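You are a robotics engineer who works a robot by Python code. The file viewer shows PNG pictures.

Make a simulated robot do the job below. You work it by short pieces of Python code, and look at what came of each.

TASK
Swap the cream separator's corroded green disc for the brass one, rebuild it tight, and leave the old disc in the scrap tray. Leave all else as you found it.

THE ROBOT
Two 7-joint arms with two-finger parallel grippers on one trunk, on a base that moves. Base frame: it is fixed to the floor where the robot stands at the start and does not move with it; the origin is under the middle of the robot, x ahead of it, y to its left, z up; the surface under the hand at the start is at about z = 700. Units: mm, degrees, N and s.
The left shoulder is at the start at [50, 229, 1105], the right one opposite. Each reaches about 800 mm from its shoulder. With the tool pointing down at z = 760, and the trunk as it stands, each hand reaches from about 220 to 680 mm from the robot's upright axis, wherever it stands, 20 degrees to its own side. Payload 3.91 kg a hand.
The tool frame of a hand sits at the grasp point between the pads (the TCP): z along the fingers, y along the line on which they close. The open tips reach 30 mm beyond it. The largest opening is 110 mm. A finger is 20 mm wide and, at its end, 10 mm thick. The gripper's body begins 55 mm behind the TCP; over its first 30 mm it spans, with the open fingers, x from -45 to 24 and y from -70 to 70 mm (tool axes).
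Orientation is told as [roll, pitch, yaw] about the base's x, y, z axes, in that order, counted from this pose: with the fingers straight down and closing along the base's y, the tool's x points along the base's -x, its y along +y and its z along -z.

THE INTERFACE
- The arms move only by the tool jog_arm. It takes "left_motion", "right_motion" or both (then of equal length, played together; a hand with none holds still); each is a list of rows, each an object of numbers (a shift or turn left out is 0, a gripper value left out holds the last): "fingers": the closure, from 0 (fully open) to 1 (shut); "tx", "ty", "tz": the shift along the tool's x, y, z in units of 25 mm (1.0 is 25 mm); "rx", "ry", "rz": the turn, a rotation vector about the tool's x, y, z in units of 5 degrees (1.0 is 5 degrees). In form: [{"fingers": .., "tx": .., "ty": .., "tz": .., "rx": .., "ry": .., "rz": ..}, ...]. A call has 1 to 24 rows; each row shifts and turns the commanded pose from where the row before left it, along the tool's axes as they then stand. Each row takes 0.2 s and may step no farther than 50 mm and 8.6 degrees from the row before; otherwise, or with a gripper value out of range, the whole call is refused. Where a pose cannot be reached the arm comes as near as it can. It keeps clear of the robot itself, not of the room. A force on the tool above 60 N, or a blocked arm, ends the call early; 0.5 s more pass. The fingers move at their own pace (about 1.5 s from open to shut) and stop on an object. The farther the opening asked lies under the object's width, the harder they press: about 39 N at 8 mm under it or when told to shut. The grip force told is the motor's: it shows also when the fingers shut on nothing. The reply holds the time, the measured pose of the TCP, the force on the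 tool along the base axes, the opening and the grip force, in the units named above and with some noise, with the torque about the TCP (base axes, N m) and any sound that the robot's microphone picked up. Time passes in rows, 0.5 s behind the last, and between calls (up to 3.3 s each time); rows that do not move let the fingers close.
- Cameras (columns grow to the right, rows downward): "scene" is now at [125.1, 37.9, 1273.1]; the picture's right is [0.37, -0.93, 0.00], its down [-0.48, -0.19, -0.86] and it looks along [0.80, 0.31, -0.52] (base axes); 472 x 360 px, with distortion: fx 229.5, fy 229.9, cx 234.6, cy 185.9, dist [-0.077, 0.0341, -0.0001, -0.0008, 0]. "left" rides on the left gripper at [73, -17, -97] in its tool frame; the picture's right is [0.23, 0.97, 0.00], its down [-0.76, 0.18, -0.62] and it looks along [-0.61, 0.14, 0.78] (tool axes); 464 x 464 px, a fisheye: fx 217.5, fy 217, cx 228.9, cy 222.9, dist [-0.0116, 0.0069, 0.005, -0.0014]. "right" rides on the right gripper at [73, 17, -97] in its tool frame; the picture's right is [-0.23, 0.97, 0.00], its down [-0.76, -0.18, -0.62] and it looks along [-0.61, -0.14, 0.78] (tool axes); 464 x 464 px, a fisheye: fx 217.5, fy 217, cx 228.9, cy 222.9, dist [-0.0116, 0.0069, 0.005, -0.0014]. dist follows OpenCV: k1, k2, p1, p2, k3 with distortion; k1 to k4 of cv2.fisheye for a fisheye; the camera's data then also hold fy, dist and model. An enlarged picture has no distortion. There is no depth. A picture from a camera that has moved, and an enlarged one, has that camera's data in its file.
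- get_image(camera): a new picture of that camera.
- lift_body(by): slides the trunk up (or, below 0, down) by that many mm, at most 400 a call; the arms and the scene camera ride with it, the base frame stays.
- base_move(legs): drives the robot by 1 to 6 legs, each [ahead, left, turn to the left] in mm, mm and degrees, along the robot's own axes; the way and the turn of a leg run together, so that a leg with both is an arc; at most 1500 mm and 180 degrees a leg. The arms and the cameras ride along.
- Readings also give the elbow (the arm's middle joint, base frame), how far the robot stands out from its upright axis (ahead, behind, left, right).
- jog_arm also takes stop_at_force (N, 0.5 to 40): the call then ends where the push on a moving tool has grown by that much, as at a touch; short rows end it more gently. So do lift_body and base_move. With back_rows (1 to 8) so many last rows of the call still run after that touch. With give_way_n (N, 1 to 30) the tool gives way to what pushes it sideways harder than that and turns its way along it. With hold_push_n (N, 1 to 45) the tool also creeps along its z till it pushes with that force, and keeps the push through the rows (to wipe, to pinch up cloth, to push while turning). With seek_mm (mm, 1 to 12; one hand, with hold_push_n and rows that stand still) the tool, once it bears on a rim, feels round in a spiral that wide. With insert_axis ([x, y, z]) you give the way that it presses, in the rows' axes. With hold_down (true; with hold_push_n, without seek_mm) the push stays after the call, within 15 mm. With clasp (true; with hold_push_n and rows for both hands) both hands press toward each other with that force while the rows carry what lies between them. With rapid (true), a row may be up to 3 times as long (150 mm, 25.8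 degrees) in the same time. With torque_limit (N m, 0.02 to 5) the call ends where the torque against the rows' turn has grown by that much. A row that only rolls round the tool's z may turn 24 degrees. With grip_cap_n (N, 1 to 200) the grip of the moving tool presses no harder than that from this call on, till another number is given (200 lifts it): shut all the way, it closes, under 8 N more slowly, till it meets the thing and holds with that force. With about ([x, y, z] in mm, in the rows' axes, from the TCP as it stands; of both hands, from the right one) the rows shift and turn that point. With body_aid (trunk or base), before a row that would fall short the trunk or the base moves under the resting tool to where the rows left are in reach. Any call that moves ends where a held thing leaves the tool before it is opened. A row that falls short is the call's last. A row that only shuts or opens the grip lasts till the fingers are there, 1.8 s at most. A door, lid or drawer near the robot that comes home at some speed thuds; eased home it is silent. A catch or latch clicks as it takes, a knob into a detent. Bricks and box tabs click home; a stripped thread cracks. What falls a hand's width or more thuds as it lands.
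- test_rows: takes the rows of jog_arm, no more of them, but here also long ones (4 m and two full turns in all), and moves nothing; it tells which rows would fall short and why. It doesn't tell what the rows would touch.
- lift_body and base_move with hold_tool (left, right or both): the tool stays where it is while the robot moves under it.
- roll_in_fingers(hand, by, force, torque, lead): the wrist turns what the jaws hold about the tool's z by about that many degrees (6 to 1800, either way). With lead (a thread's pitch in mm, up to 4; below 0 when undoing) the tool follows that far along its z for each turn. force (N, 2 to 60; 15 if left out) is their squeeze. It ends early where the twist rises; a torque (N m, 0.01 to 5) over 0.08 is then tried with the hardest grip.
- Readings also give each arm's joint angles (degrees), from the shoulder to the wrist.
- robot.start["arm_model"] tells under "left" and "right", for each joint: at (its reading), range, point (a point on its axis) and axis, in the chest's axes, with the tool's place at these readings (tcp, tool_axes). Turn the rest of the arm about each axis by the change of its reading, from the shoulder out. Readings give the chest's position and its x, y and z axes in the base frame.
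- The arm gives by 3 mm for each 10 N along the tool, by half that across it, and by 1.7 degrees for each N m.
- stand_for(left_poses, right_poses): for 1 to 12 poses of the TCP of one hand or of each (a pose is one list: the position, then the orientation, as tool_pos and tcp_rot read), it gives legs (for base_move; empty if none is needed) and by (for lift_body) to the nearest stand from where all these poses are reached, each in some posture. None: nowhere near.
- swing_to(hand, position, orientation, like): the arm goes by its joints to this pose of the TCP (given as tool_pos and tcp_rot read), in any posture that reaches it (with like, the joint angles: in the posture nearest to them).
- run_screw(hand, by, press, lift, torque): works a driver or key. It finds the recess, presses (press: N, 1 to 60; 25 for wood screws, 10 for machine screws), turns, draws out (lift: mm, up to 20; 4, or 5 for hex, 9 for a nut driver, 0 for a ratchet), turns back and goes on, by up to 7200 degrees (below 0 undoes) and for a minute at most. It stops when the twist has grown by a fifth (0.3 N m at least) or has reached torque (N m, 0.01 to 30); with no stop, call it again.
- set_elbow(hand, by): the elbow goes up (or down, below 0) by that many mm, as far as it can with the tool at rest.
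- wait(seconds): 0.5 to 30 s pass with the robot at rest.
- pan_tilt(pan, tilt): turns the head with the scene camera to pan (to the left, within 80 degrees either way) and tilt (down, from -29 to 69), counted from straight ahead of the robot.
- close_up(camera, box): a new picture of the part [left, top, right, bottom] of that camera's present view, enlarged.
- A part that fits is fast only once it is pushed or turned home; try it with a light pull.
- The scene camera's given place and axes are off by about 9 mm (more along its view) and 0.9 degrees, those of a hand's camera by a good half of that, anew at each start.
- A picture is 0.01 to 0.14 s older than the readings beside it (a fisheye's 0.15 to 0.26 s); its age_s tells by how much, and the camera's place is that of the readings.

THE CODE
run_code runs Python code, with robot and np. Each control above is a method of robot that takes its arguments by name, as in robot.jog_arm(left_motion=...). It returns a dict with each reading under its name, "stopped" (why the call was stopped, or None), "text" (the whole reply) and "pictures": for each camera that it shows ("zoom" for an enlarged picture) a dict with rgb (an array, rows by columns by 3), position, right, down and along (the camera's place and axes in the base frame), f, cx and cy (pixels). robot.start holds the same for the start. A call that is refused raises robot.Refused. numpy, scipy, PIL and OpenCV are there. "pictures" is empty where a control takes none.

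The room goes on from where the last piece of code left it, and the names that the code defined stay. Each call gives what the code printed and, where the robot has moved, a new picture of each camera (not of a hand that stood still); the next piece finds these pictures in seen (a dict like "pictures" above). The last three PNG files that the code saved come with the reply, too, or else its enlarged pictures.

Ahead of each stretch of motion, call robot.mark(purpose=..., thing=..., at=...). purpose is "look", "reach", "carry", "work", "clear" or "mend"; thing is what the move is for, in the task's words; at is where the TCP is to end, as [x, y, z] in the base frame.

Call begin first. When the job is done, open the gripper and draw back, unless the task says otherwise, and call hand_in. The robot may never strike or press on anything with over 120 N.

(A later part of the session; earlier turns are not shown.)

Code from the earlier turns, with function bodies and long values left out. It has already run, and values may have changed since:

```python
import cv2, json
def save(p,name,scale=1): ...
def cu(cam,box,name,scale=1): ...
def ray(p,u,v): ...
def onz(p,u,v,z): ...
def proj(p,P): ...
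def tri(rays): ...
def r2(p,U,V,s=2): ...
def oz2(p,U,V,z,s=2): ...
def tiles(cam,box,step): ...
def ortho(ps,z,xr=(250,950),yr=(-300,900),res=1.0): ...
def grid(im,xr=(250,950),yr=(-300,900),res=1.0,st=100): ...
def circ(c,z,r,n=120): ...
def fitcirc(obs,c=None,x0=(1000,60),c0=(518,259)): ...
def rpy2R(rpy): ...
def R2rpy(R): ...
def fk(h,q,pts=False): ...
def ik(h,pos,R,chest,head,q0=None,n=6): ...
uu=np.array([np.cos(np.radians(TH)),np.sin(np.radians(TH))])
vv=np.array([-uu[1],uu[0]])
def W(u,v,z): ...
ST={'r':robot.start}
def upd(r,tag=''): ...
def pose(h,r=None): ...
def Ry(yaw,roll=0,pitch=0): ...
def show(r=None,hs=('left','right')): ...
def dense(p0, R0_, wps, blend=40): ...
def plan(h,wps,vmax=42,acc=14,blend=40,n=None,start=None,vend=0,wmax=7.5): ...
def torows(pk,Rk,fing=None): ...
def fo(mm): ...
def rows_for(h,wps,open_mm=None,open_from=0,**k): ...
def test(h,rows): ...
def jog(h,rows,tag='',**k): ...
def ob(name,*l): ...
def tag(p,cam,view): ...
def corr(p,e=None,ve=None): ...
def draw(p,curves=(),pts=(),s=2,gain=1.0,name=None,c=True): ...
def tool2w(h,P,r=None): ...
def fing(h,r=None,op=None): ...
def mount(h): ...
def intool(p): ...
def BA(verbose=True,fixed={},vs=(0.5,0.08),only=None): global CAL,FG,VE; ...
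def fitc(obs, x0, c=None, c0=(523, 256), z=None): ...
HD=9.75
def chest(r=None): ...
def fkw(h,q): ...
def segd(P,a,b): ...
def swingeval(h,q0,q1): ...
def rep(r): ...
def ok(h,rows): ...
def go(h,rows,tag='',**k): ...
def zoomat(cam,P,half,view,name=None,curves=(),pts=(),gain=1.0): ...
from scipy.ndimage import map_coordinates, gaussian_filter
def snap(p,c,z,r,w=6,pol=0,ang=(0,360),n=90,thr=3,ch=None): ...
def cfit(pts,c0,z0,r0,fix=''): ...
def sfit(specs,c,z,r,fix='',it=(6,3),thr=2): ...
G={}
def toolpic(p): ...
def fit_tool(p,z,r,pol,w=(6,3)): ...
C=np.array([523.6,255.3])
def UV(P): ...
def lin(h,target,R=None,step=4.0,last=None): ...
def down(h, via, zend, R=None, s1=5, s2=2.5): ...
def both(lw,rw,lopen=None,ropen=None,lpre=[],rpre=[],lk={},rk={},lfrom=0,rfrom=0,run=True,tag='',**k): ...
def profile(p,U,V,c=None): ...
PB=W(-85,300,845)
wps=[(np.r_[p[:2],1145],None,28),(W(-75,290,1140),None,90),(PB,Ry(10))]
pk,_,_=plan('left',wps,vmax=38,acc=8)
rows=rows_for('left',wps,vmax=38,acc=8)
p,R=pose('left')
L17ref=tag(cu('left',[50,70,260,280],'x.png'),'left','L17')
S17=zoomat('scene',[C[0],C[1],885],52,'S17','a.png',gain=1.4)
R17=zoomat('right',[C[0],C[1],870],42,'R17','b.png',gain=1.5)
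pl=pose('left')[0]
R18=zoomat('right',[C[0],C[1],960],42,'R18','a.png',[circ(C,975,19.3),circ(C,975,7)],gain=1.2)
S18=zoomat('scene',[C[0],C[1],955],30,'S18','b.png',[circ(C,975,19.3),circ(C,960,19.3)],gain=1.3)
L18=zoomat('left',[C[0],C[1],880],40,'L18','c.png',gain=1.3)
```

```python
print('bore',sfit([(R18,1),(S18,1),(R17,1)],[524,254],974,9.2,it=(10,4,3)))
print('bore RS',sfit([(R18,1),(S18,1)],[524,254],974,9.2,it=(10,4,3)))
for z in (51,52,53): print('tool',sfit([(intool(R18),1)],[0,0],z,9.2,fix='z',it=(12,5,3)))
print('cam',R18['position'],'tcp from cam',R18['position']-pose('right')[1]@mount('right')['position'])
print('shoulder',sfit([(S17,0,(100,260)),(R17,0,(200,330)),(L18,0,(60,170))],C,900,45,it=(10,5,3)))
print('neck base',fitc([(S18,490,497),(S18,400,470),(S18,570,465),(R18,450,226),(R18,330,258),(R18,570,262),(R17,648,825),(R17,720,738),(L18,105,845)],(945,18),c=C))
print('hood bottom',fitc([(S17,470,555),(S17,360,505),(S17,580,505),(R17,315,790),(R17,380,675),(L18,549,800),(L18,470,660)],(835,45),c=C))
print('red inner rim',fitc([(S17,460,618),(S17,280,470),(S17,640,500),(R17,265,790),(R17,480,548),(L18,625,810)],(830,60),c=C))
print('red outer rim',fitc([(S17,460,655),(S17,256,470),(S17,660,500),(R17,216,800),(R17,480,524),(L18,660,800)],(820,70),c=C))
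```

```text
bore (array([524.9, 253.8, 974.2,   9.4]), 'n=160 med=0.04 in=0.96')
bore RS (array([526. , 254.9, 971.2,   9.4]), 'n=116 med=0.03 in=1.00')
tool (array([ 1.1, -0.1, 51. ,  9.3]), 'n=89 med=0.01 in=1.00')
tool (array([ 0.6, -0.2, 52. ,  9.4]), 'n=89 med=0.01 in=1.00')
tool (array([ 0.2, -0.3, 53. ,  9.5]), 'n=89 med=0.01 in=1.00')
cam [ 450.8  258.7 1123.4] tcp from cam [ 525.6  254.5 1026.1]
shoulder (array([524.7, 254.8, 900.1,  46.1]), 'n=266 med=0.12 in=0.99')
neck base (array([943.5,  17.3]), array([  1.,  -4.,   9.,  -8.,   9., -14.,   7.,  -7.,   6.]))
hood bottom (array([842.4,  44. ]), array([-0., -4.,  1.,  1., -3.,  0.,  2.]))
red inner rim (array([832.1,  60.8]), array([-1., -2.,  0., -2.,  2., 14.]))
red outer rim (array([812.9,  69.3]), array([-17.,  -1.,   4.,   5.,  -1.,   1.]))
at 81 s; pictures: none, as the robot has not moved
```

```python
p,R=pose('right')
tgt=p+R@np.array([0.4,-0.1,0]); tgt[2]=p[2]-34.3
r=go('right',rows_for('right',[(tgt,None)],vmax=14,acc=5,open_mm=50)+[{'fingers':1.0}],'nut grip'); show(hs=['right']); G['nut']=pose('right')
R19=tag(cu('right',[185,145,270,230],'a.png',2),'right','R19')
print('tool',sfit([(intool(R19),1)],[0,0],17.7,9.4,fix='r',it=(12,5,3)))
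robot.mark(purpose='work',thing='bowl nut',at=list(pose('right')[0]))
r=jog('right',[{'rz':-0.3},{'rz':-0.3},{'rz':0},{'rz':0},{'rz':0}],'nut feel',torque_limit=1.5); show(hs=['right'])
R20=tag(cu('right',[185,145,270,230],'b.png',2),'right','R20')
```

```text
t 83.5 stopped: None
  right [523.1, 255.6, 992.0] [0.0, 0.0, 9.9] F [-0.2, -0.7, 1.2] T [0.0, 0.03, 0.02] open 37.2 g 39.2 q [110.9, 19.8, -100.8, 103.6, -71.6, 82.3, -99.4]
  chest [128.4, 210.7, 1113.0] ["right joints allow a turn about the tool's z of: [310.0, -70.0]"]
tool (array([ 0. ,  0.2, 17.2,  9.4]), 'n=90 med=0.00 in=1.00')
t 84.6 stopped: None
  right [523.2, 255.6, 991.9] [0.0, 0.0, 12.9] F [0.8, 0.1, -0.7] T [-0.01, -0.01, -0.05] open 37.2 g 39.0 q [110.5, 20.0, -100.4, 103.6, -71.8, 82.6, -102.4]
  chest [128.4, 210.8, 1113.0] ["right joints allow a turn about the tool's z of: [310.0, -70.0]"]
at 85 s; pictures: scene, right, a.png, b.png
```

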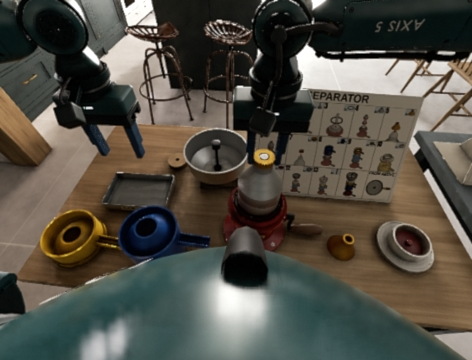

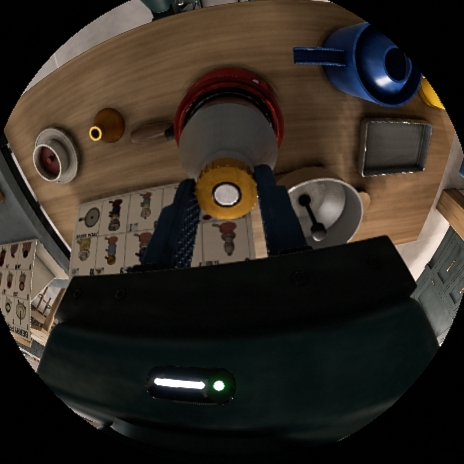

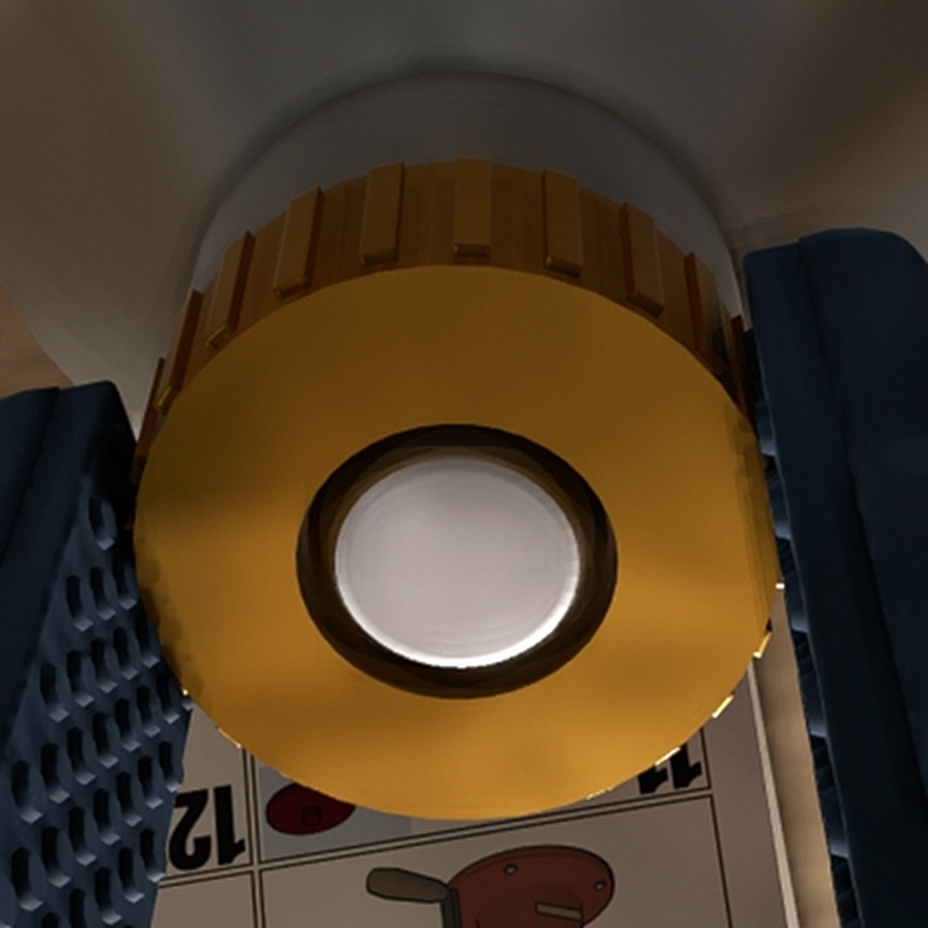

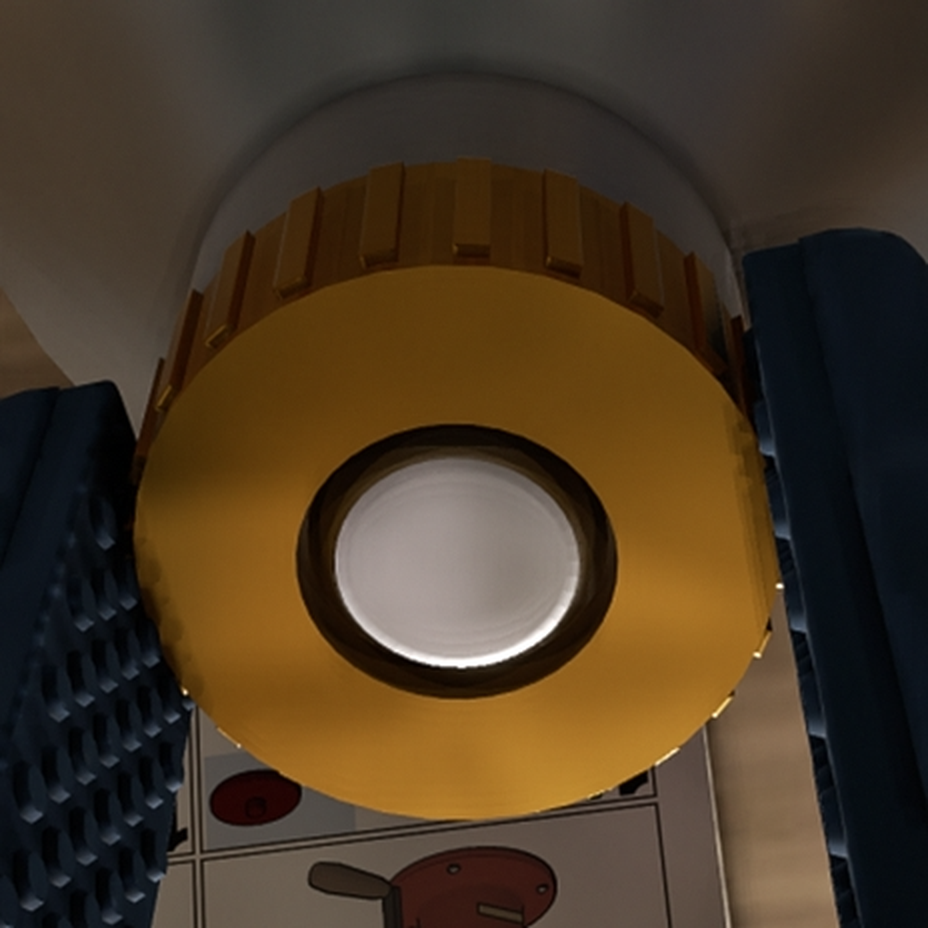

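```python
rows=[{'rz':-x/5,'tz':-x/360*2/25} for x in (4,8,8.5,8.5,8.5,8.5,8,4)]+[{'rz':0}]*2
r=go('right',rows,'nut stroke',torque_limit=1.5); show(hs=['right'])
R21=tag(cu('right',[185,145,270,230],'a.png',2),'right','R21')
for P_ in (R19,R21):
    with np.printoptions(precision=2):
        print('bore',sfit([(intool(P_),1)],[0,0],17.2,9.4,fix='r',it=(12,5,3)),'spindle',sfit([(intool(P_),-1)],[0,0],17.2,7.4,fix='c',it=(8,4,3)))
S21=zoomat('scene',[C[0],C[1],885],52,'S21','b.png',gain=1.4)
```

```text
t 86.7 stopped: None
  right [523.6, 255.9, 992.0] [0.0, 0.2, 71.1] F [-0.3, -2.4, 0.7] T [-0.06, -0.01, -0.09] open 37.2 g 39.1 q [107.3, 20.2, -96.3, 103.2, -74.3, 86.5, -159.6]
  chest [128.8, 211.4, 1108.9] ["right joints allow a turn about the tool's z of: [360.0, -10.0]"]
bore (array([ 0.  ,  0.2 , 17.16,  9.4 ]), 'n=90 med=0.00 in=1.00') spindle (array([-0.  ,  0.  , 17.38,  7.19]), 'n=90 med=0.12 in=1.00')
bore (array([-0.03,  0.18, 17.21,  9.4 ]), 'n=88 med=0.01 in=1.00') spindle (array([-0.  ,  0.  , 17.78,  7.4 ]), 'n=83 med=0.08 in=1.00')
at 87 s; pictures: scene, right, a.png, b.png
```

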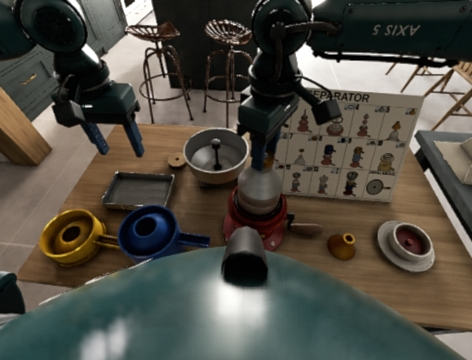

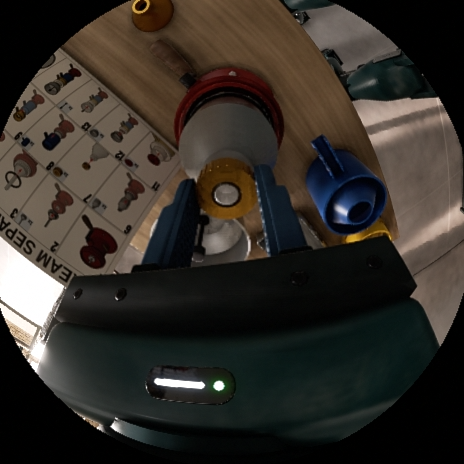

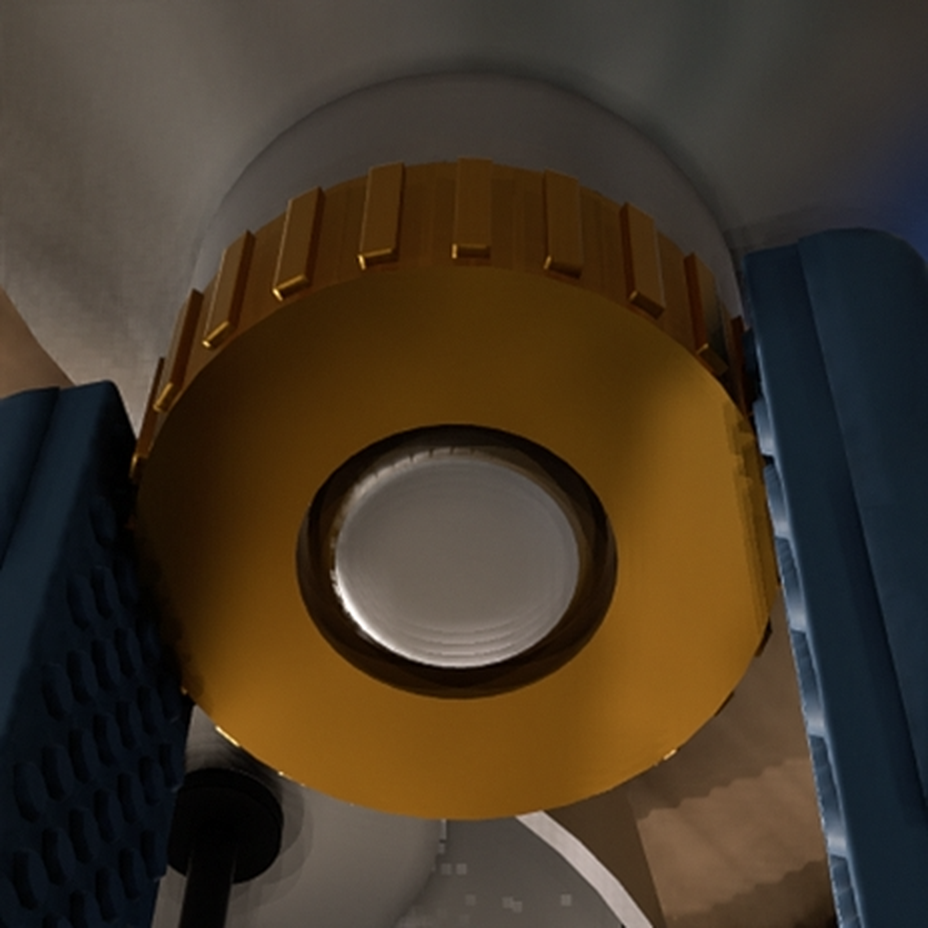

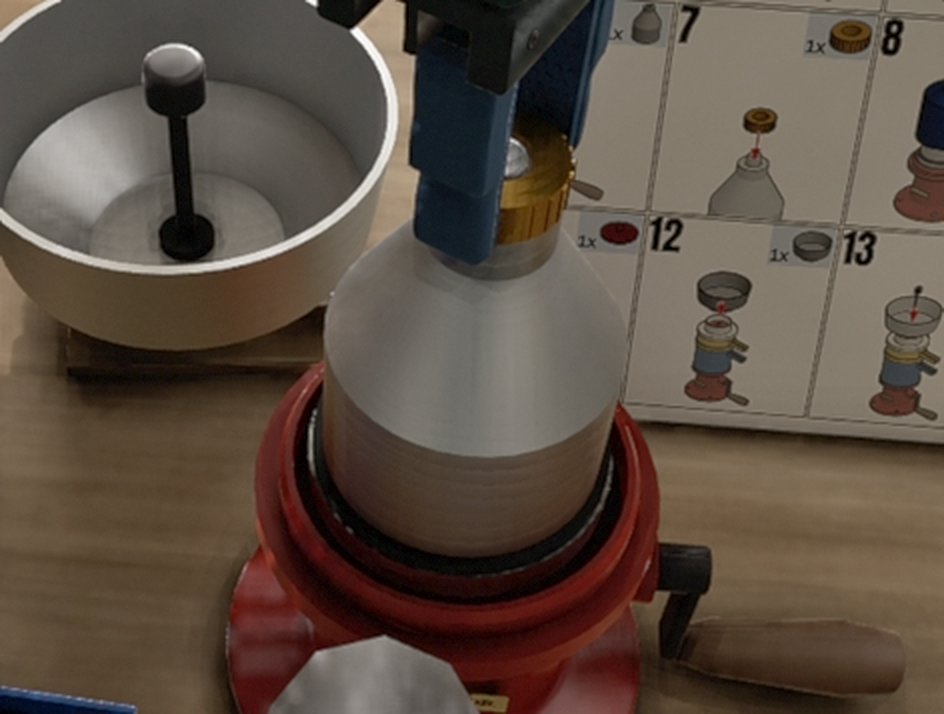

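```python
def prof(p,u,v0,v1,w=6): return p['rgb'][v0:v1,u-w:u+w].mean((1,2))
with np.printoptions(precision=0,linewidth=200):
    for nm,(u,v0,v1) in dict(sp_far=(229,326,352),sp_near=(229,208,240),neck=(229,28,46),nutbot=(215,72,90)).items():
        print(nm)
        for P_ in (R19,R20,R21): print(prof(P_,u,v0,v1))
a=np.hstack([R19['rgb'][190:370,130:330],R21['rgb'][190:370,130:330]]); save((255*(a/255.)**0.6).astype(np.uint8),'a.png',3)
```

```text
sp_far
[191. 185. 198. 238. 255. 255. 255. 161.  47.  15.  21.  17.  15.  14.  12.  11.  10.  13.  23.  26.  25.  23.  24.  53.  94.  90.]
[174. 169. 182. 225. 253. 255. 249. 153.  49.  20.  23.  18.  16.  14.  13.  11.   9.  13.  21.  24.  23.  21.  22.  58. 107. 101.]
[157. 136. 119. 138. 150. 173. 178.  95.  24.   6.  12.  10.  10.  10.   9.   9.   8.  12.  21.  25.  24.  23.  23.  44.  74.  71.]
sp_near
[ 63.  63.  68.  64.  20.   5.   9.  11.  12.  11.  11.  11.  12.  12.  14.  28.  38.  40.  39.  47.  61.  72.  84.  86.  86.  89.  95. 102. 110. 115. 118. 121.]
[ 60.  59.  65.  61.  19.   4.   9.  10.  11.  10.   9.  10.  10.  11.  12.  25.  34.  37.  36.  43.  59.  78.  95.  97.  97. 101. 107. 112. 117. 123. 126. 128.]
[50. 49. 54. 53. 18.  5.  8. 10. 13. 14. 14. 16. 18. 19. 20. 36. 56. 66. 61. 65. 76. 82. 88. 85. 79. 78. 81. 79. 77. 79. 80. 82.]
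neck
[56. 53. 50. 49. 48. 46. 46. 41. 40. 43. 44. 46. 47. 50. 52. 52. 52. 52.]
[47. 44. 43. 42. 39. 39. 37. 35. 34. 37. 38. 40. 41. 44. 45. 46. 45. 45.]
[56. 54. 52. 51. 49. 48. 47. 44. 44. 47. 49. 50. 52. 55. 57. 57. 56. 57.]
nutbot
[52. 52. 53. 53. 53. 52. 51. 51. 51. 45. 39. 37. 37. 37. 37. 36. 36. 36.]
[45. 45. 46. 45. 45. 44. 44. 44. 44. 39. 35. 33. 34. 33. 33. 34. 33. 33.]
[57. 57. 58. 58. 58. 58. 57. 56. 55. 48. 41. 38. 38. 38. 38. 38. 38. 38.]
at 87 s; pictures: a.png
```

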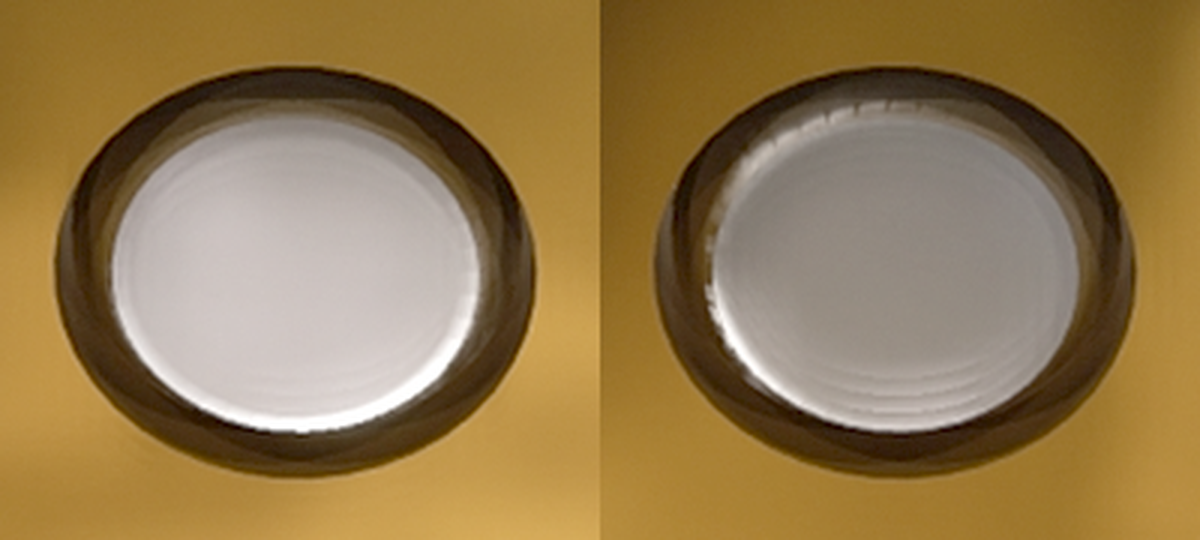

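```python
L21=zoomat('left',[C[0],C[1],880],40,'L18')
def unwrap(p,c,prof_,angs):
    P=np.array([[c[0]+r*np.cos(np.radians(a)),c[1]+r*np.sin(np.radians(a)),z] for r,z in prof_ for a in angs])
    uv=proj(corr(p),P).reshape(len(prof_),len(angs),2).astype(np.float32)
    return cv2.remap(p['rgb'],uv[...,0],uv[...,1],cv2.INTER_CUBIC)
pf=[(46,z) for z in np.arange(900,840,-0.25)]; an=np.arange(110,270,0.25)
def hp(a):
    a=np.log(a.mean(2)+5.); return a-gaussian_filter(a,6)
A=hp(unwrap(S17,[524.5,254.8],pf,an)); Bq=hp(unwrap(S21,[524.5,254.8],pf,an))
pf2=[(r,17.4) for r in np.arange(0,8,0.04)]; an2=np.arange(0,360,0.5625)
A2=hp(unwrap(intool(R19),[0,0.2],pf2,an2)); B2=hp(unwrap(intool(R21),[0,0.2],pf2,an2))
save(np.clip(128+np.vstack([gaussian_filter(x,(0.7,2)) for x in (A,Bq,A2,B2)])*3000,0,255).astype(np.uint8),'a.png',1.3)
def enh(p):
    a=np.log(p['rgb'].mean(2)+5.); return np.clip(128+(gaussian_filter(a,0.8)-gaussian_filter(a,5))*2500,0,255).astype(np.uint8)
save(np.hstack([enh(S17)[20:330,100:350],enh(S21)[20:330,100:350]]),'b.png',2.5)
save(np.hstack([enh(L18)[230:464,0:350],enh(L21)[230:464,0:350]]),'c.png',2)
```

```text
at 87 s; pictures: a.png, b.png, c.png
```

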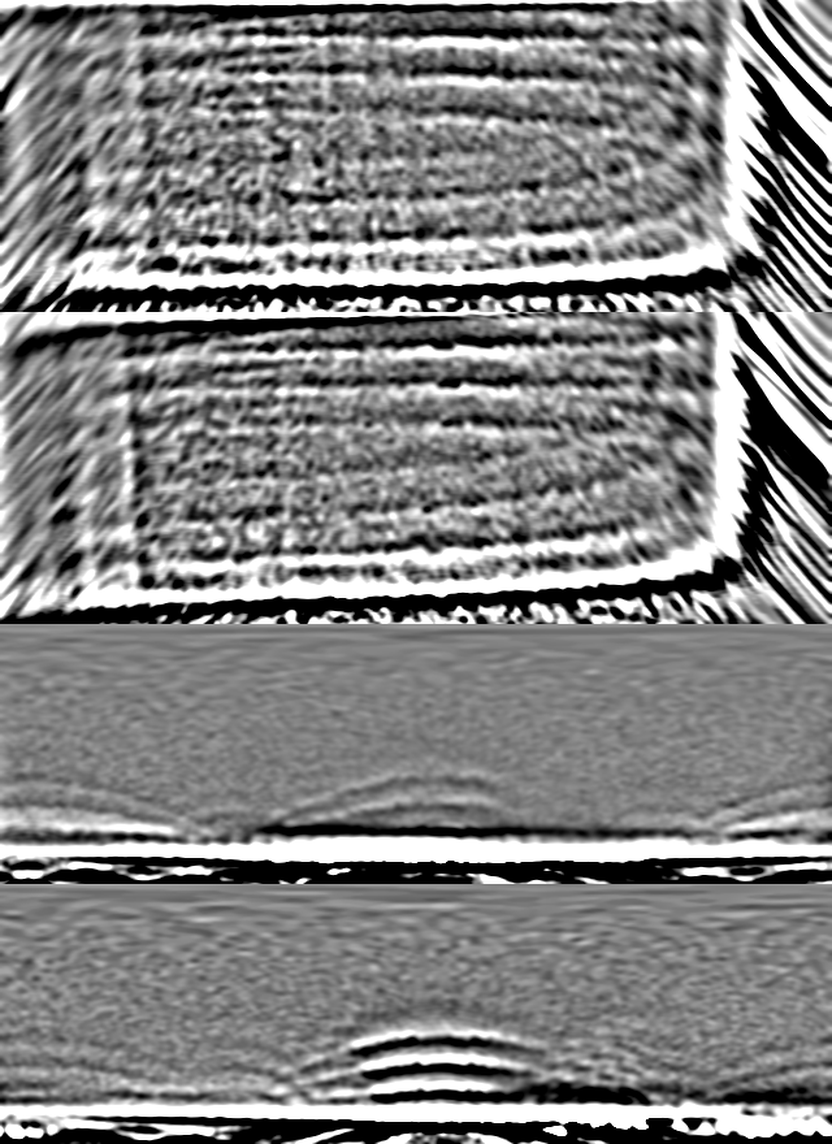

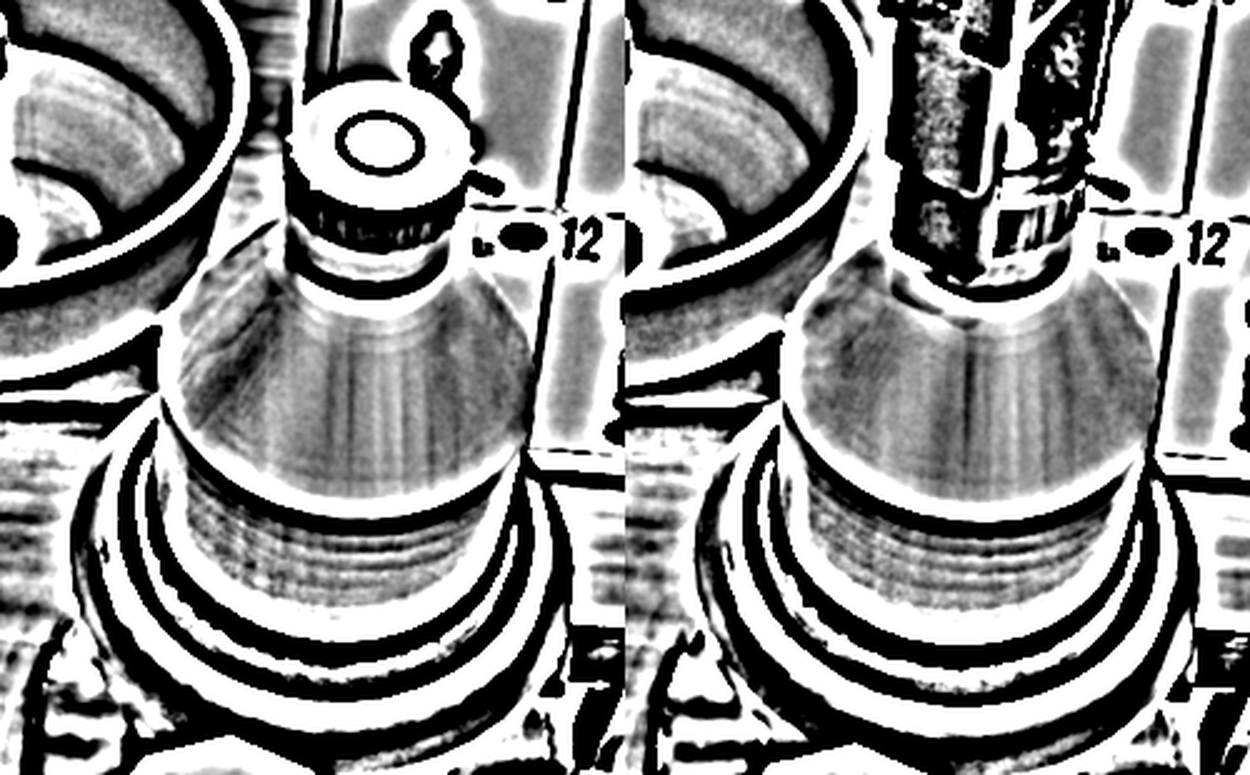

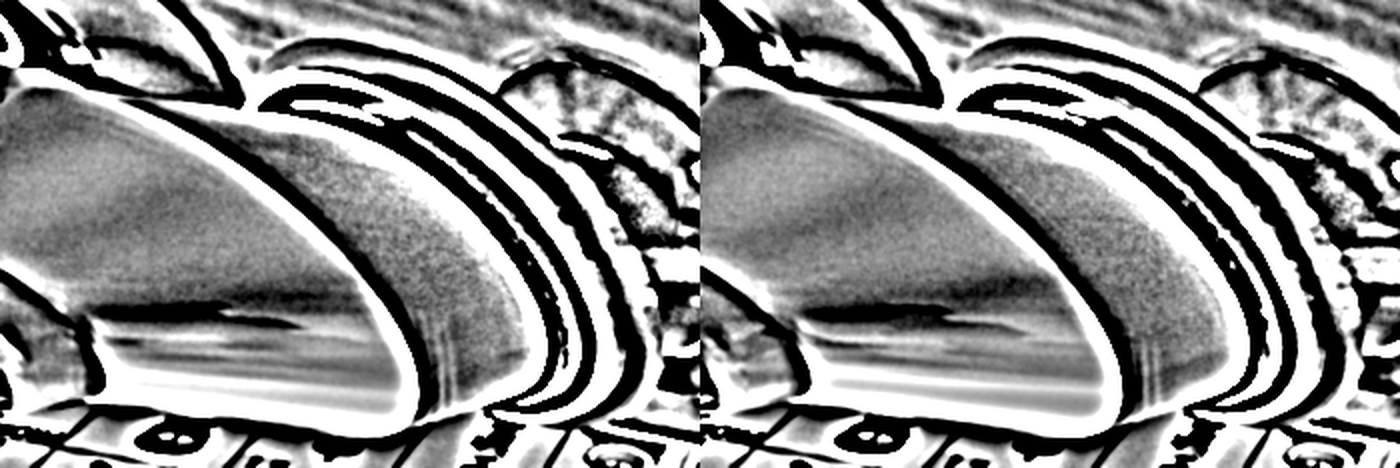

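```python
def side(az,pitch,up):
    h=np.r_[np.sin(np.radians(az))*uu-np.cos(np.radians(az))*vv,0]
    z=h*np.cos(np.radians(pitch))-np.array([0,0,1])*np.sin(np.radians(pitch))
    x=(h*np.sin(np.radians(pitch))+np.array([0,0,1])*np.cos(np.radians(pitch)))*(1 if up else -1)
    return np.stack([x,np.cross(z,x),z],1)
CB=np.array([524.0,255.0])
ql=ST['r']['left_joint angles']
for az in (0,20,35,50):
    for up in (0,1):
        Rs=side(az,20 if not up else 10,up); p=np.r_[CB,874]-12*Rs[:,2]
        q,e=ik('left',p,Rs,chest(),HD,q0=ql,n=2); print(az,up,q,e,'elbow',np.r_[UV(fkw('left',q)[2][3]),fkw('left',q)[2][3][2]])
```

```text
0 0 [ 49.  42. -70. 109. 111. -34. -57.] 0.0 elbow [-156.7  446.7  954.6]
0 1 [ 39.  40. -63. 105. 124. -35. 105.] 0.0 elbow [-180.9  439.   921.1]
20 0 [ 49.  45. -78. 121.  47. -19.  10.] 0.0 elbow [-165.9  458.7  959.1]
20 1 [ 59.  46. -96. 118. 119.   8. 120.] 0.0 elbow [-148.7  462.4  988.7]
35 0 [ 41.  42. -74. 128.   8. -35.  45.] 0.0 elbow [-180.8  446.5  928.9]
35 1 [  67.   42. -109.  125.  138.   36.  105.] 0.0 elbow [-123.4  446.5 1007.9]
50 0 [ 44.  36. -84. 131. -12. -56.  67.] 0.0 elbow [-160.9  419.4  921.5]
50 1 [ 51.  37. -97. 128. 146.  54.  88.] 0.0 elbow [-144.5  423.9  943.6]
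at 87 s; pictures: none, as the robot has not moved
```

```python
def box(lo,hi,st=8):
    ax=[np.linspace(l,h,max(2,int((h-l)/st)+1)) for l,h in zip(lo,hi)]
    return np.stack(np.meshgrid(*ax),-1).reshape(-1,3)
def handpts(h,op,fingers=True):
    m=mount(h); A=np.stack([m['right'],m['down'],m['along']],1)
    P=[box([-45,-72,-85],[24,72,-55]),box([-48,-76,-130],[32,76,-85]),box([-45,-45,-230],[45,45,-130],10),m['position']+box([-23,-23,-28],[23,23,3])@A.T]
    if fingers:
        for s in(1,-1):
            P.append(box([-10,op/2,8],[10,op/2+10,30],5)*[1,s,1]); P.append(box([-10,op/2,-55],[10,op/2+17,8],5)*[1,s,1])
    return np.concatenate(P)
OB={'tank':(np.array([681.9,407.1]),94,700,814),'plug':(np.array([681.9,407.1]),13,700,838),'red':(CB,70,700,833),'flange':(CB,84,700,717),
    'hood':(CB,46,833,901),'hood2':(CB,36,900,917),'hood3':(CB,27,917,935),'neck':(CB,19,935,975),
    'blue':(W(-85,237,0)[:2],66,700,824),'yellow':(W(-85,460,0)[:2],70,700,759),'chamber':(W(-20,-400,0)[:2],71,700,746),'brass':(np.array([528,21.]),37,700,752),'block':(np.array([691,553.]),33,700,722)}
for i,v in enumerate(range(110,175,12)): OB['bsp%d'%i]=(W(-85,v,0)[:2],14,765,784)
for i,v in enumerate(range(-165,-70,15)): OB['crank%d'%i]=(W(0,v,0)[:2],16,700,775 if v>-100 else 745)
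def clear(h,pk,Rk,op,extra=None,skip=()):
    H=handpts(h,op); H=H if extra is None else np.concatenate([H,extra]); best={}
    for i,(p,R) in enumerate(zip(pk,Rk)):
        P=p+H@R.T
        D={n:np.hypot(np.maximum(np.linalg.norm(P[:,:2]-c,axis=1)-r,0),np.maximum(np.maximum(P[:,2]-z1,z0-P[:,2]),0)).min() for n,(c,r,z0,z1) in OB.items() if n not in skip}
        D['table']=P[:,2].min()-700
        u=(P[:,:2]-C)@uu; v=(P[:,:2]-C)@vv; m=(v<15)&(v>-420)&(P[:,2]<1000)
        if m.any(): D['card']=(((119+(P[m,2]-704)*0.58)-u[m])*0.865).min()
        for n,d in D.items():
            if n not in best or d<best[n][0]: best[n]=(round(float(d)),i)
    return {n:v for n,v in best.items() if v[0]<45}
Rs=side(0,20,0); PH=np.r_[CB,874]-12*Rs[:,2]
wps=[(PH-125*Rs[:,2]+[0,0,8],Rs,25),(PH-60*Rs[:,2],Rs)]
pk,Rk,_=plan('left',wps,vmax=36,acc=12,wmax=8.2); print(len(pk),clear('left',pk,Rk,110))
print(clear('left',[PH],[Rs],110))
rows=rows_for('left',wps,vmax=36,acc=12,wmax=8.2,open_mm=110); print(ok('left',rows))
print(ok('left',rows_for('left',[(PH-125*Rs[:,2]+[0,0,8],Rs,25),(PH,Rs)],vmax=36,acc=12,wmax=8.2,open_mm=110)))
```

```text
20 {'hood': (20, 19), 'hood2': (30, 19), 'hood3': (43, 19), 'blue': (10, 19)}
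{'red': (25, 0), 'hood': (9, 0), 'hood2': (18, 0), 'hood3': (21, 0), 'neck': (29, 0), 'blue': (32, 0), 'bsp2': (42, 0), 'bsp3': (41, 0), 'bsp4': (43, 0)}
True
True
at 87 s; pictures: scene
```

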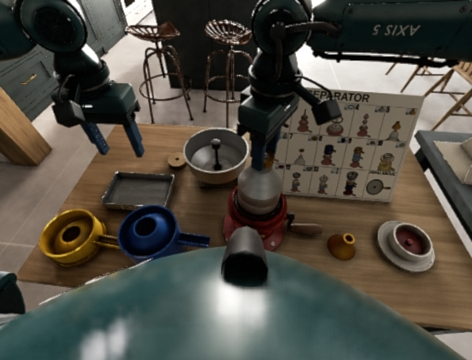

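```python
wps=[(PH-125*Rs[:,2]+[0,0,35],Rs,30),(PH-40*Rs[:,2]+[0,0,10],Rs)]
pk,Rk,_=plan('left',wps,vmax=36,acc=12,wmax=8.2); print(len(pk),clear('left',pk,Rk,110))
robot.mark(purpose='reach',thing='bowl hood, to hold it',at=list(PH))
r=go('left',rows_for('left',wps,vmax=36,acc=12,wmax=8.2,open_mm=110),'hood side'); show()
L22=tag(seen['left'] if False else robot.get_image(camera='left')['pictures']['left'],'left','L22')
draw(L22,[circ(CB,900,46),circ(CB,842,46),circ(CB,832,61)],name='a.png',gain=1.5);
S22=zoomat('scene',[C[0],C[1],885],60,'S22','b.png',gain=1.4)
```

```text
20 {'hood': (12, 19), 'hood2': (22, 19), 'hood3': (35, 19), 'blue': (17, 19)}
t 90.9 stopped: None
  left [516.0, 303.8, 901.1] [-0.4, -70.0, -79.5] F [0.3, -1.0, -0.7] T [-0.01, -0.01, -0.01] open 110.2 g 0.1 q [63.0, 50.5, -84.6, 111.4, 131.7, -29.6, -70.3]
  right [523.5, 256.0, 992.0] [0.0, 0.3, 71.0] F [0.5, -2.1, 1.0] T [-0.1, -0.03, -0.02] open 37.2 g 39.3 q [107.2, 20.1, -96.4, 103.2, -74.4, 86.4, -159.5]
  chest [128.8, 210.6, 1110.5] ["left joints allow a turn about the tool's z of: [110.0, -260.0]"]
at 91 s; pictures: scene, left, a.png, b.png
```

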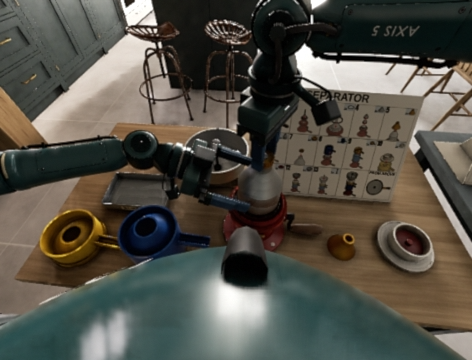

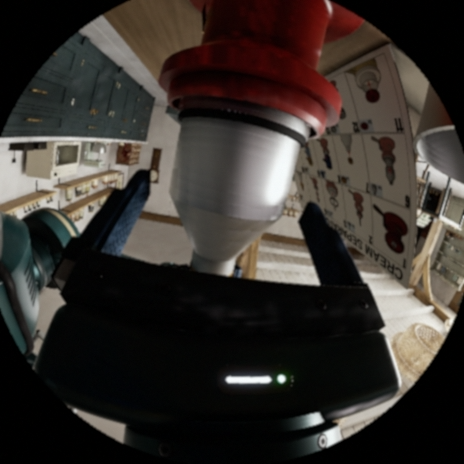

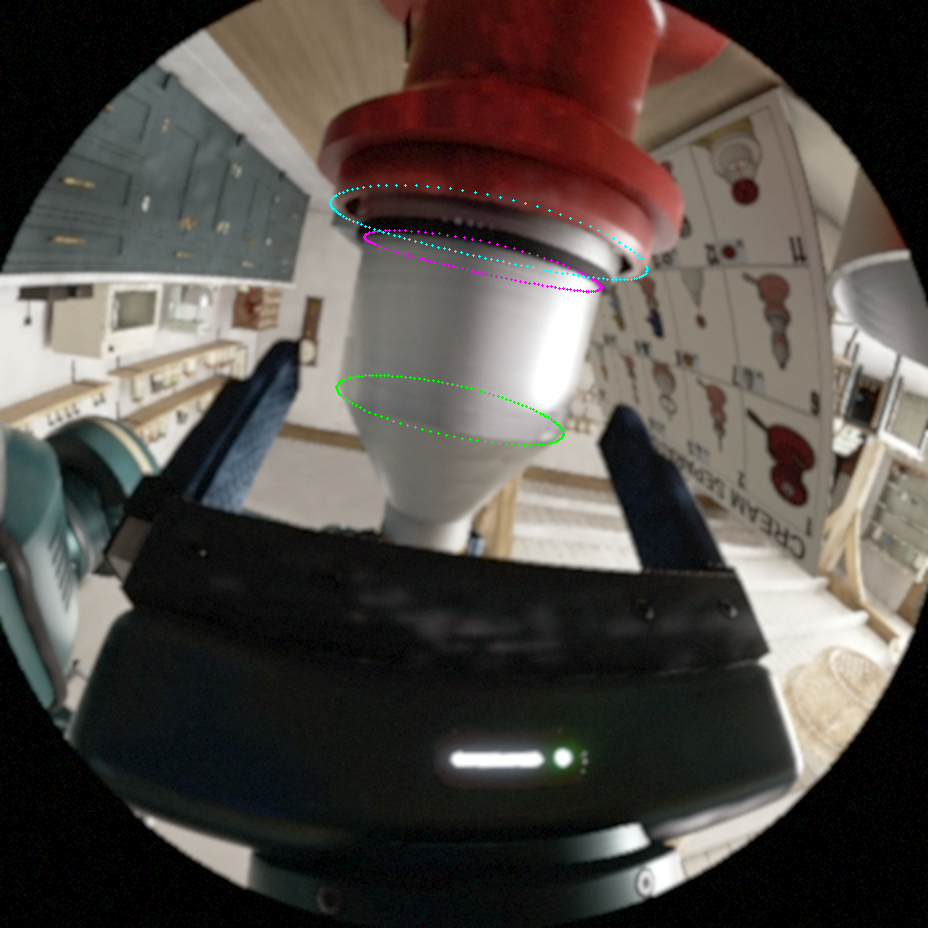

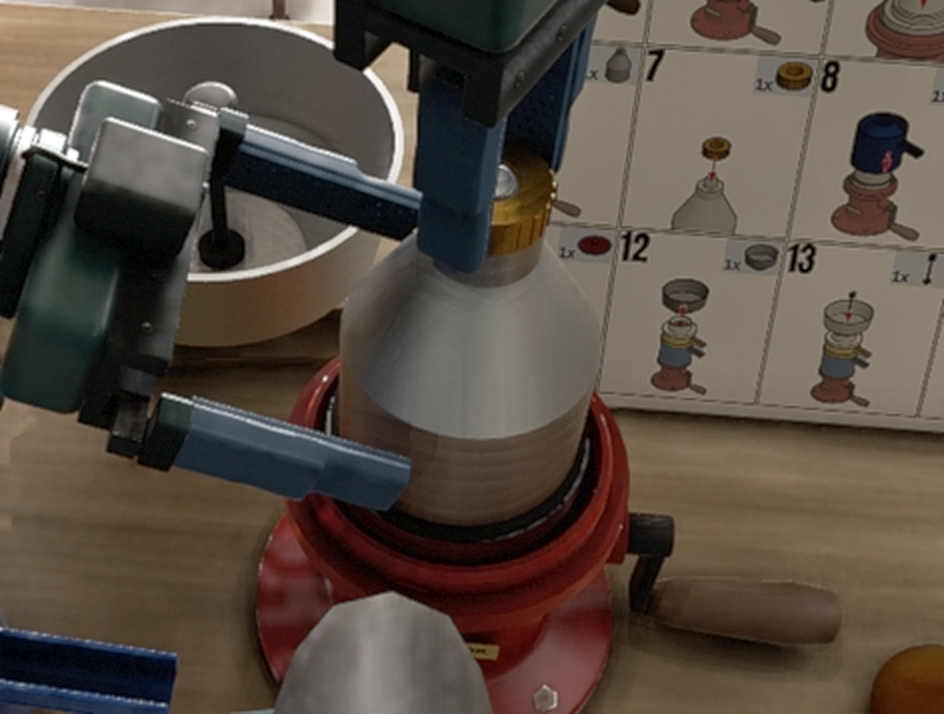

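```python
L22z=tag(cu('left',[160,85,325,250],'a.png',2),'left','L22')
def sil(p,c,r,zs,side,w=8):
    # silhouette edge points of a vertical cylinder -> lateral offsets (mm) of tangent planes
    q=corr(p); o=q['position']; d=c-o[:2]; D=np.linalg.norm(d); e=d/D; n=np.array([-e[1],e[0]])*side
    im=gaussian_filter(255*(p['rgb']/255.)**0.7,(0.8,0.8,0)); out=[]
    for z in zs:
        rs=np.arange(r-w/2,r+w/2,0.05); a=np.arcsin(rs/D)
        P=np.c_[c+rs[:,None]*(np.cos(a)[:,None]*n-np.sin(a)[:,None]*e),np.full(len(rs),z)]
        uv=proj(q,P); pr=np.stack([map_coordinates(im[:,:,k],[uv[:,1],uv[:,0]],order=1) for k in range(3)],1)
        g=gaussian_filter(np.linalg.norm(np.gradient(pr,axis=0),axis=1),4); out.append(rs[np.argmax(g)])
    return np.array(out)
zs=np.arange(848,898,6)
a=sil(L22z,CB,46,zs,1); b=sil(L22z,CB,46,zs,-1); print(a,b,(a-b)/2,(a+b)/2)
p,R=pose('left'); print(R.T@(np.r_[CB,874]-p), corr(L22z)['position'], p+R@mount('left')['position'])
```

```text
[46.4 46.3 46.3 46.4 49.9 43.8 43.  47.2 49.5] [45.5 45.5 45.5 45.5 45.6 45.6 45.5 45.6 45.6] [ 0.4  0.4  0.4  0.4  2.2 -0.9 -1.2  0.8  2. ] [46.  45.9 45.9 46.  47.8 44.7 44.3 46.4 47.6]
[ 8.6 -0.6 55.7] [475.5 418.8 863.7] [478.7 415.4 865.8]
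at 91 s; pictures: a.png
```

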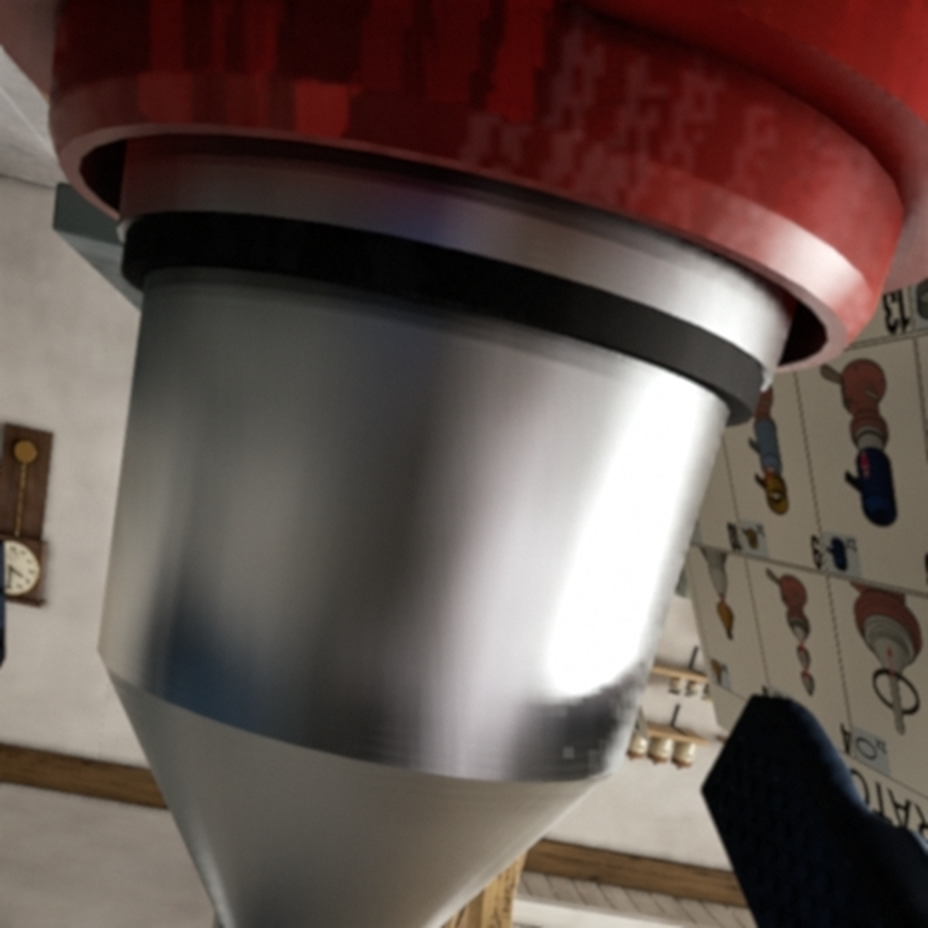

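```python
PH=np.r_[CB+0.4*uu,874]-12*Rs[:,2]
r=go('left',rows_for('left',[(PH,Rs)],vmax=16,acc=5)+[{'fingers':1.0}],'hood hold'); show(); G['hold']=pose('left')
```

```text
t 93.5 stopped: None
  left [522.2, 266.1, 878.3] [-0.5, -69.9, -79.5] F [0.5, -0.1, -0.4] T [-0.03, -0.02, 0.03] open 90.2 g 39.1 q [62.8, 43.4, -88.3, 107.9, 128.9, -24.8, -69.2]
  right [523.5, 256.0, 992.0] [-0.1, 0.2, 70.8] F [-0.3, -2.5, 1.5] T [-0.07, 0.0, -0.05] open 37.2 g 39.1 q [107.0, 20.1, -96.5, 103.3, -74.5, 86.2, -159.4]
  chest [128.4, 210.7, 1112.7] ["left joints allow a turn about the tool's z of: [120.0, -270.0]"]
at 94 s; pictures: scene, left
```

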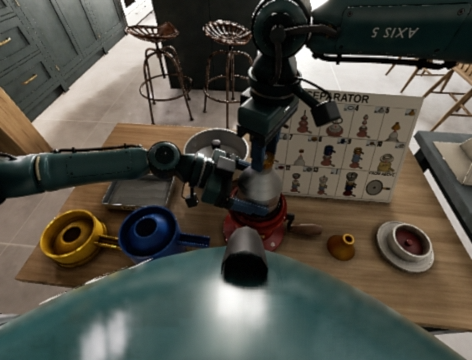

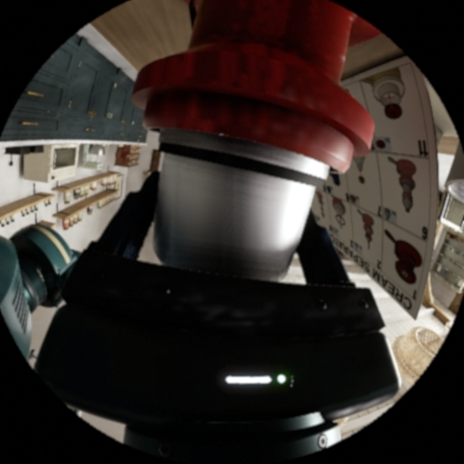

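```python
robot.mark(purpose='work',thing='bowl nut',at=list(pose('right')[0]))
r=go('right',[{'rz':-0.3}]*4+[{'rz':0}]*4,'nut feel2',torque_limit=1.5); show()
R22=tag(cu('right',[185,145,270,230],'a.png',2),'right','R22')
with np.printoptions(precision=0,linewidth=200):
    for P_ in (R21,R22): print(prof(P_,229,326,352))
```

```text
t 95.2 stopped: None
  left [522.2, 266.1, 878.4] [-0.4, -70.1, -79.3] F [-0.5, -0.4, -0.4] T [0.13, 0.02, 0.17] open 90.2 g 39.3 q [62.7, 43.5, -88.4, 108.1, 128.8, -24.5, -69.1]
  right [523.6, 256.1, 992.1] [-0.1, 0.3, 76.7] F [0.7, -2.1, 0.8] T [-0.11, 0.01, -0.15] open 37.2 g 39.1 q [106.5, 20.2, -95.9, 103.3, -75.0, 86.7, -165.0]
  chest [128.4, 210.6, 1112.7] ["right joints allow a turn about the tool's z of: [360.0, 0.0]"]
[157. 136. 119. 138. 150. 173. 178.  95.  24.   6.  12.  10.  10.  10.   9.   9.   8.  12.  21.  25.  24.  23.  23.  44.  74.  71.]
[138. 121. 107. 121. 131. 151. 157.  92.  25.   5.  11.   9.   9.   9.   8.   8.   8.  12.  22.  24.  22.  21.  23.  47.  76.  73.]
at 95 s; pictures: scene, right, a.png
```

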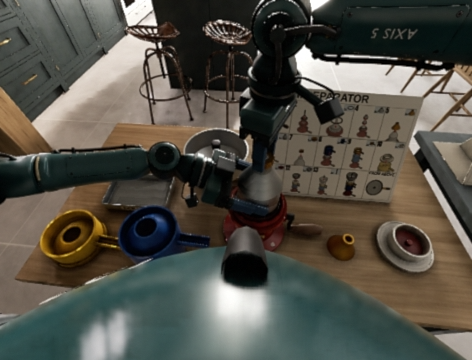

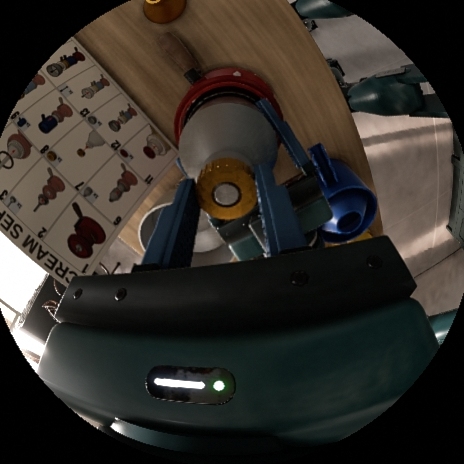

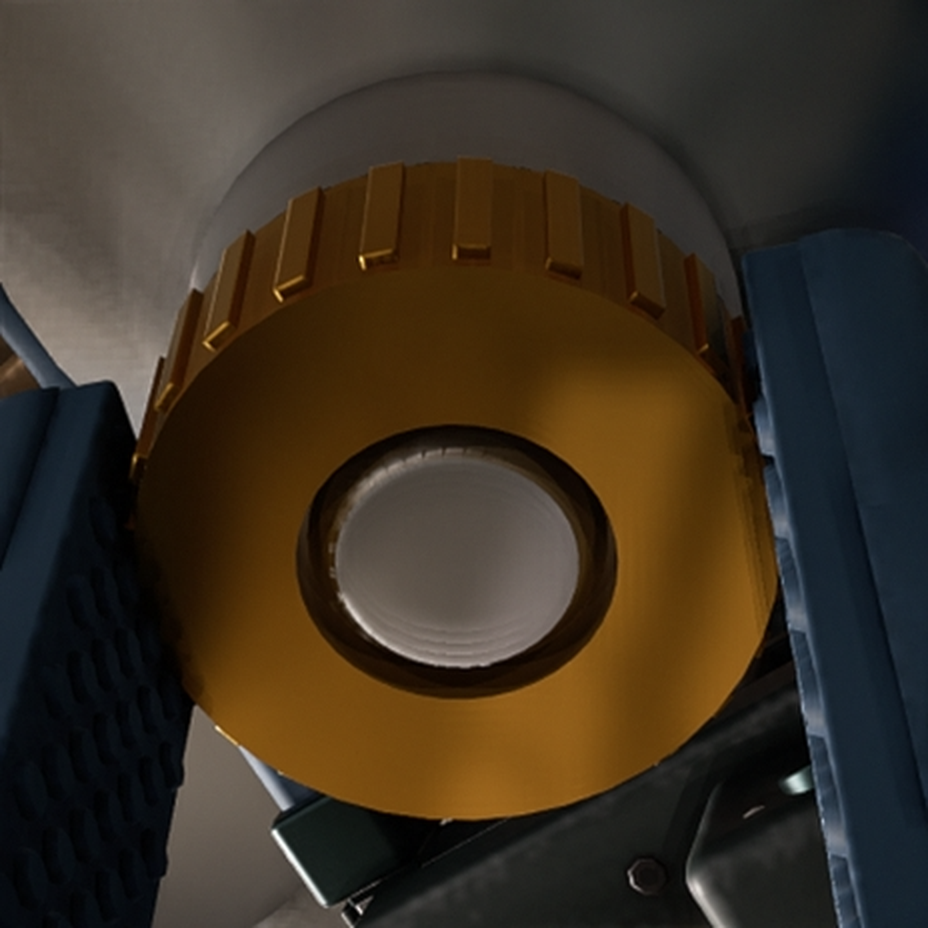

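```python
r=upd(robot.roll_in_fingers(hand='right',by=-360,force=30,torque=1.0,lead=-2),'unscrew1'); show()
R23=tag(cu('right',[185,140,270,225],'a.png',2),'right','R23')
S23=zoomat('scene',[C[0],C[1],945],34,'S23','b.png',gain=1.3)
```

```text
t 136.7 stopped: None
  left [522.3, 266.1, 878.3] [-0.5, -69.9, -79.6] F [-0.1, 0.0, -0.2] T [0.07, 0.0, 0.0] open 90.2 g 38.4 q [62.9, 43.4, -88.5, 107.9, 128.8, -24.8, -69.0]
  right [524.5, 255.1, 993.8] [0.2, 0.1, -103.0] F [0.6, 0.4, -0.2] T [0.01, 0.01, -0.02] open 56.1 g 0.1 q [103.1, 20.8, -91.6, 103.6, -77.6, 90.0, 15.5]
  chest [128.3, 210.8, 1112.7] ['fingers rolled: -360.0', 'strokes: 4']
at 137 s; pictures: scene, right, a.png, b.png
```

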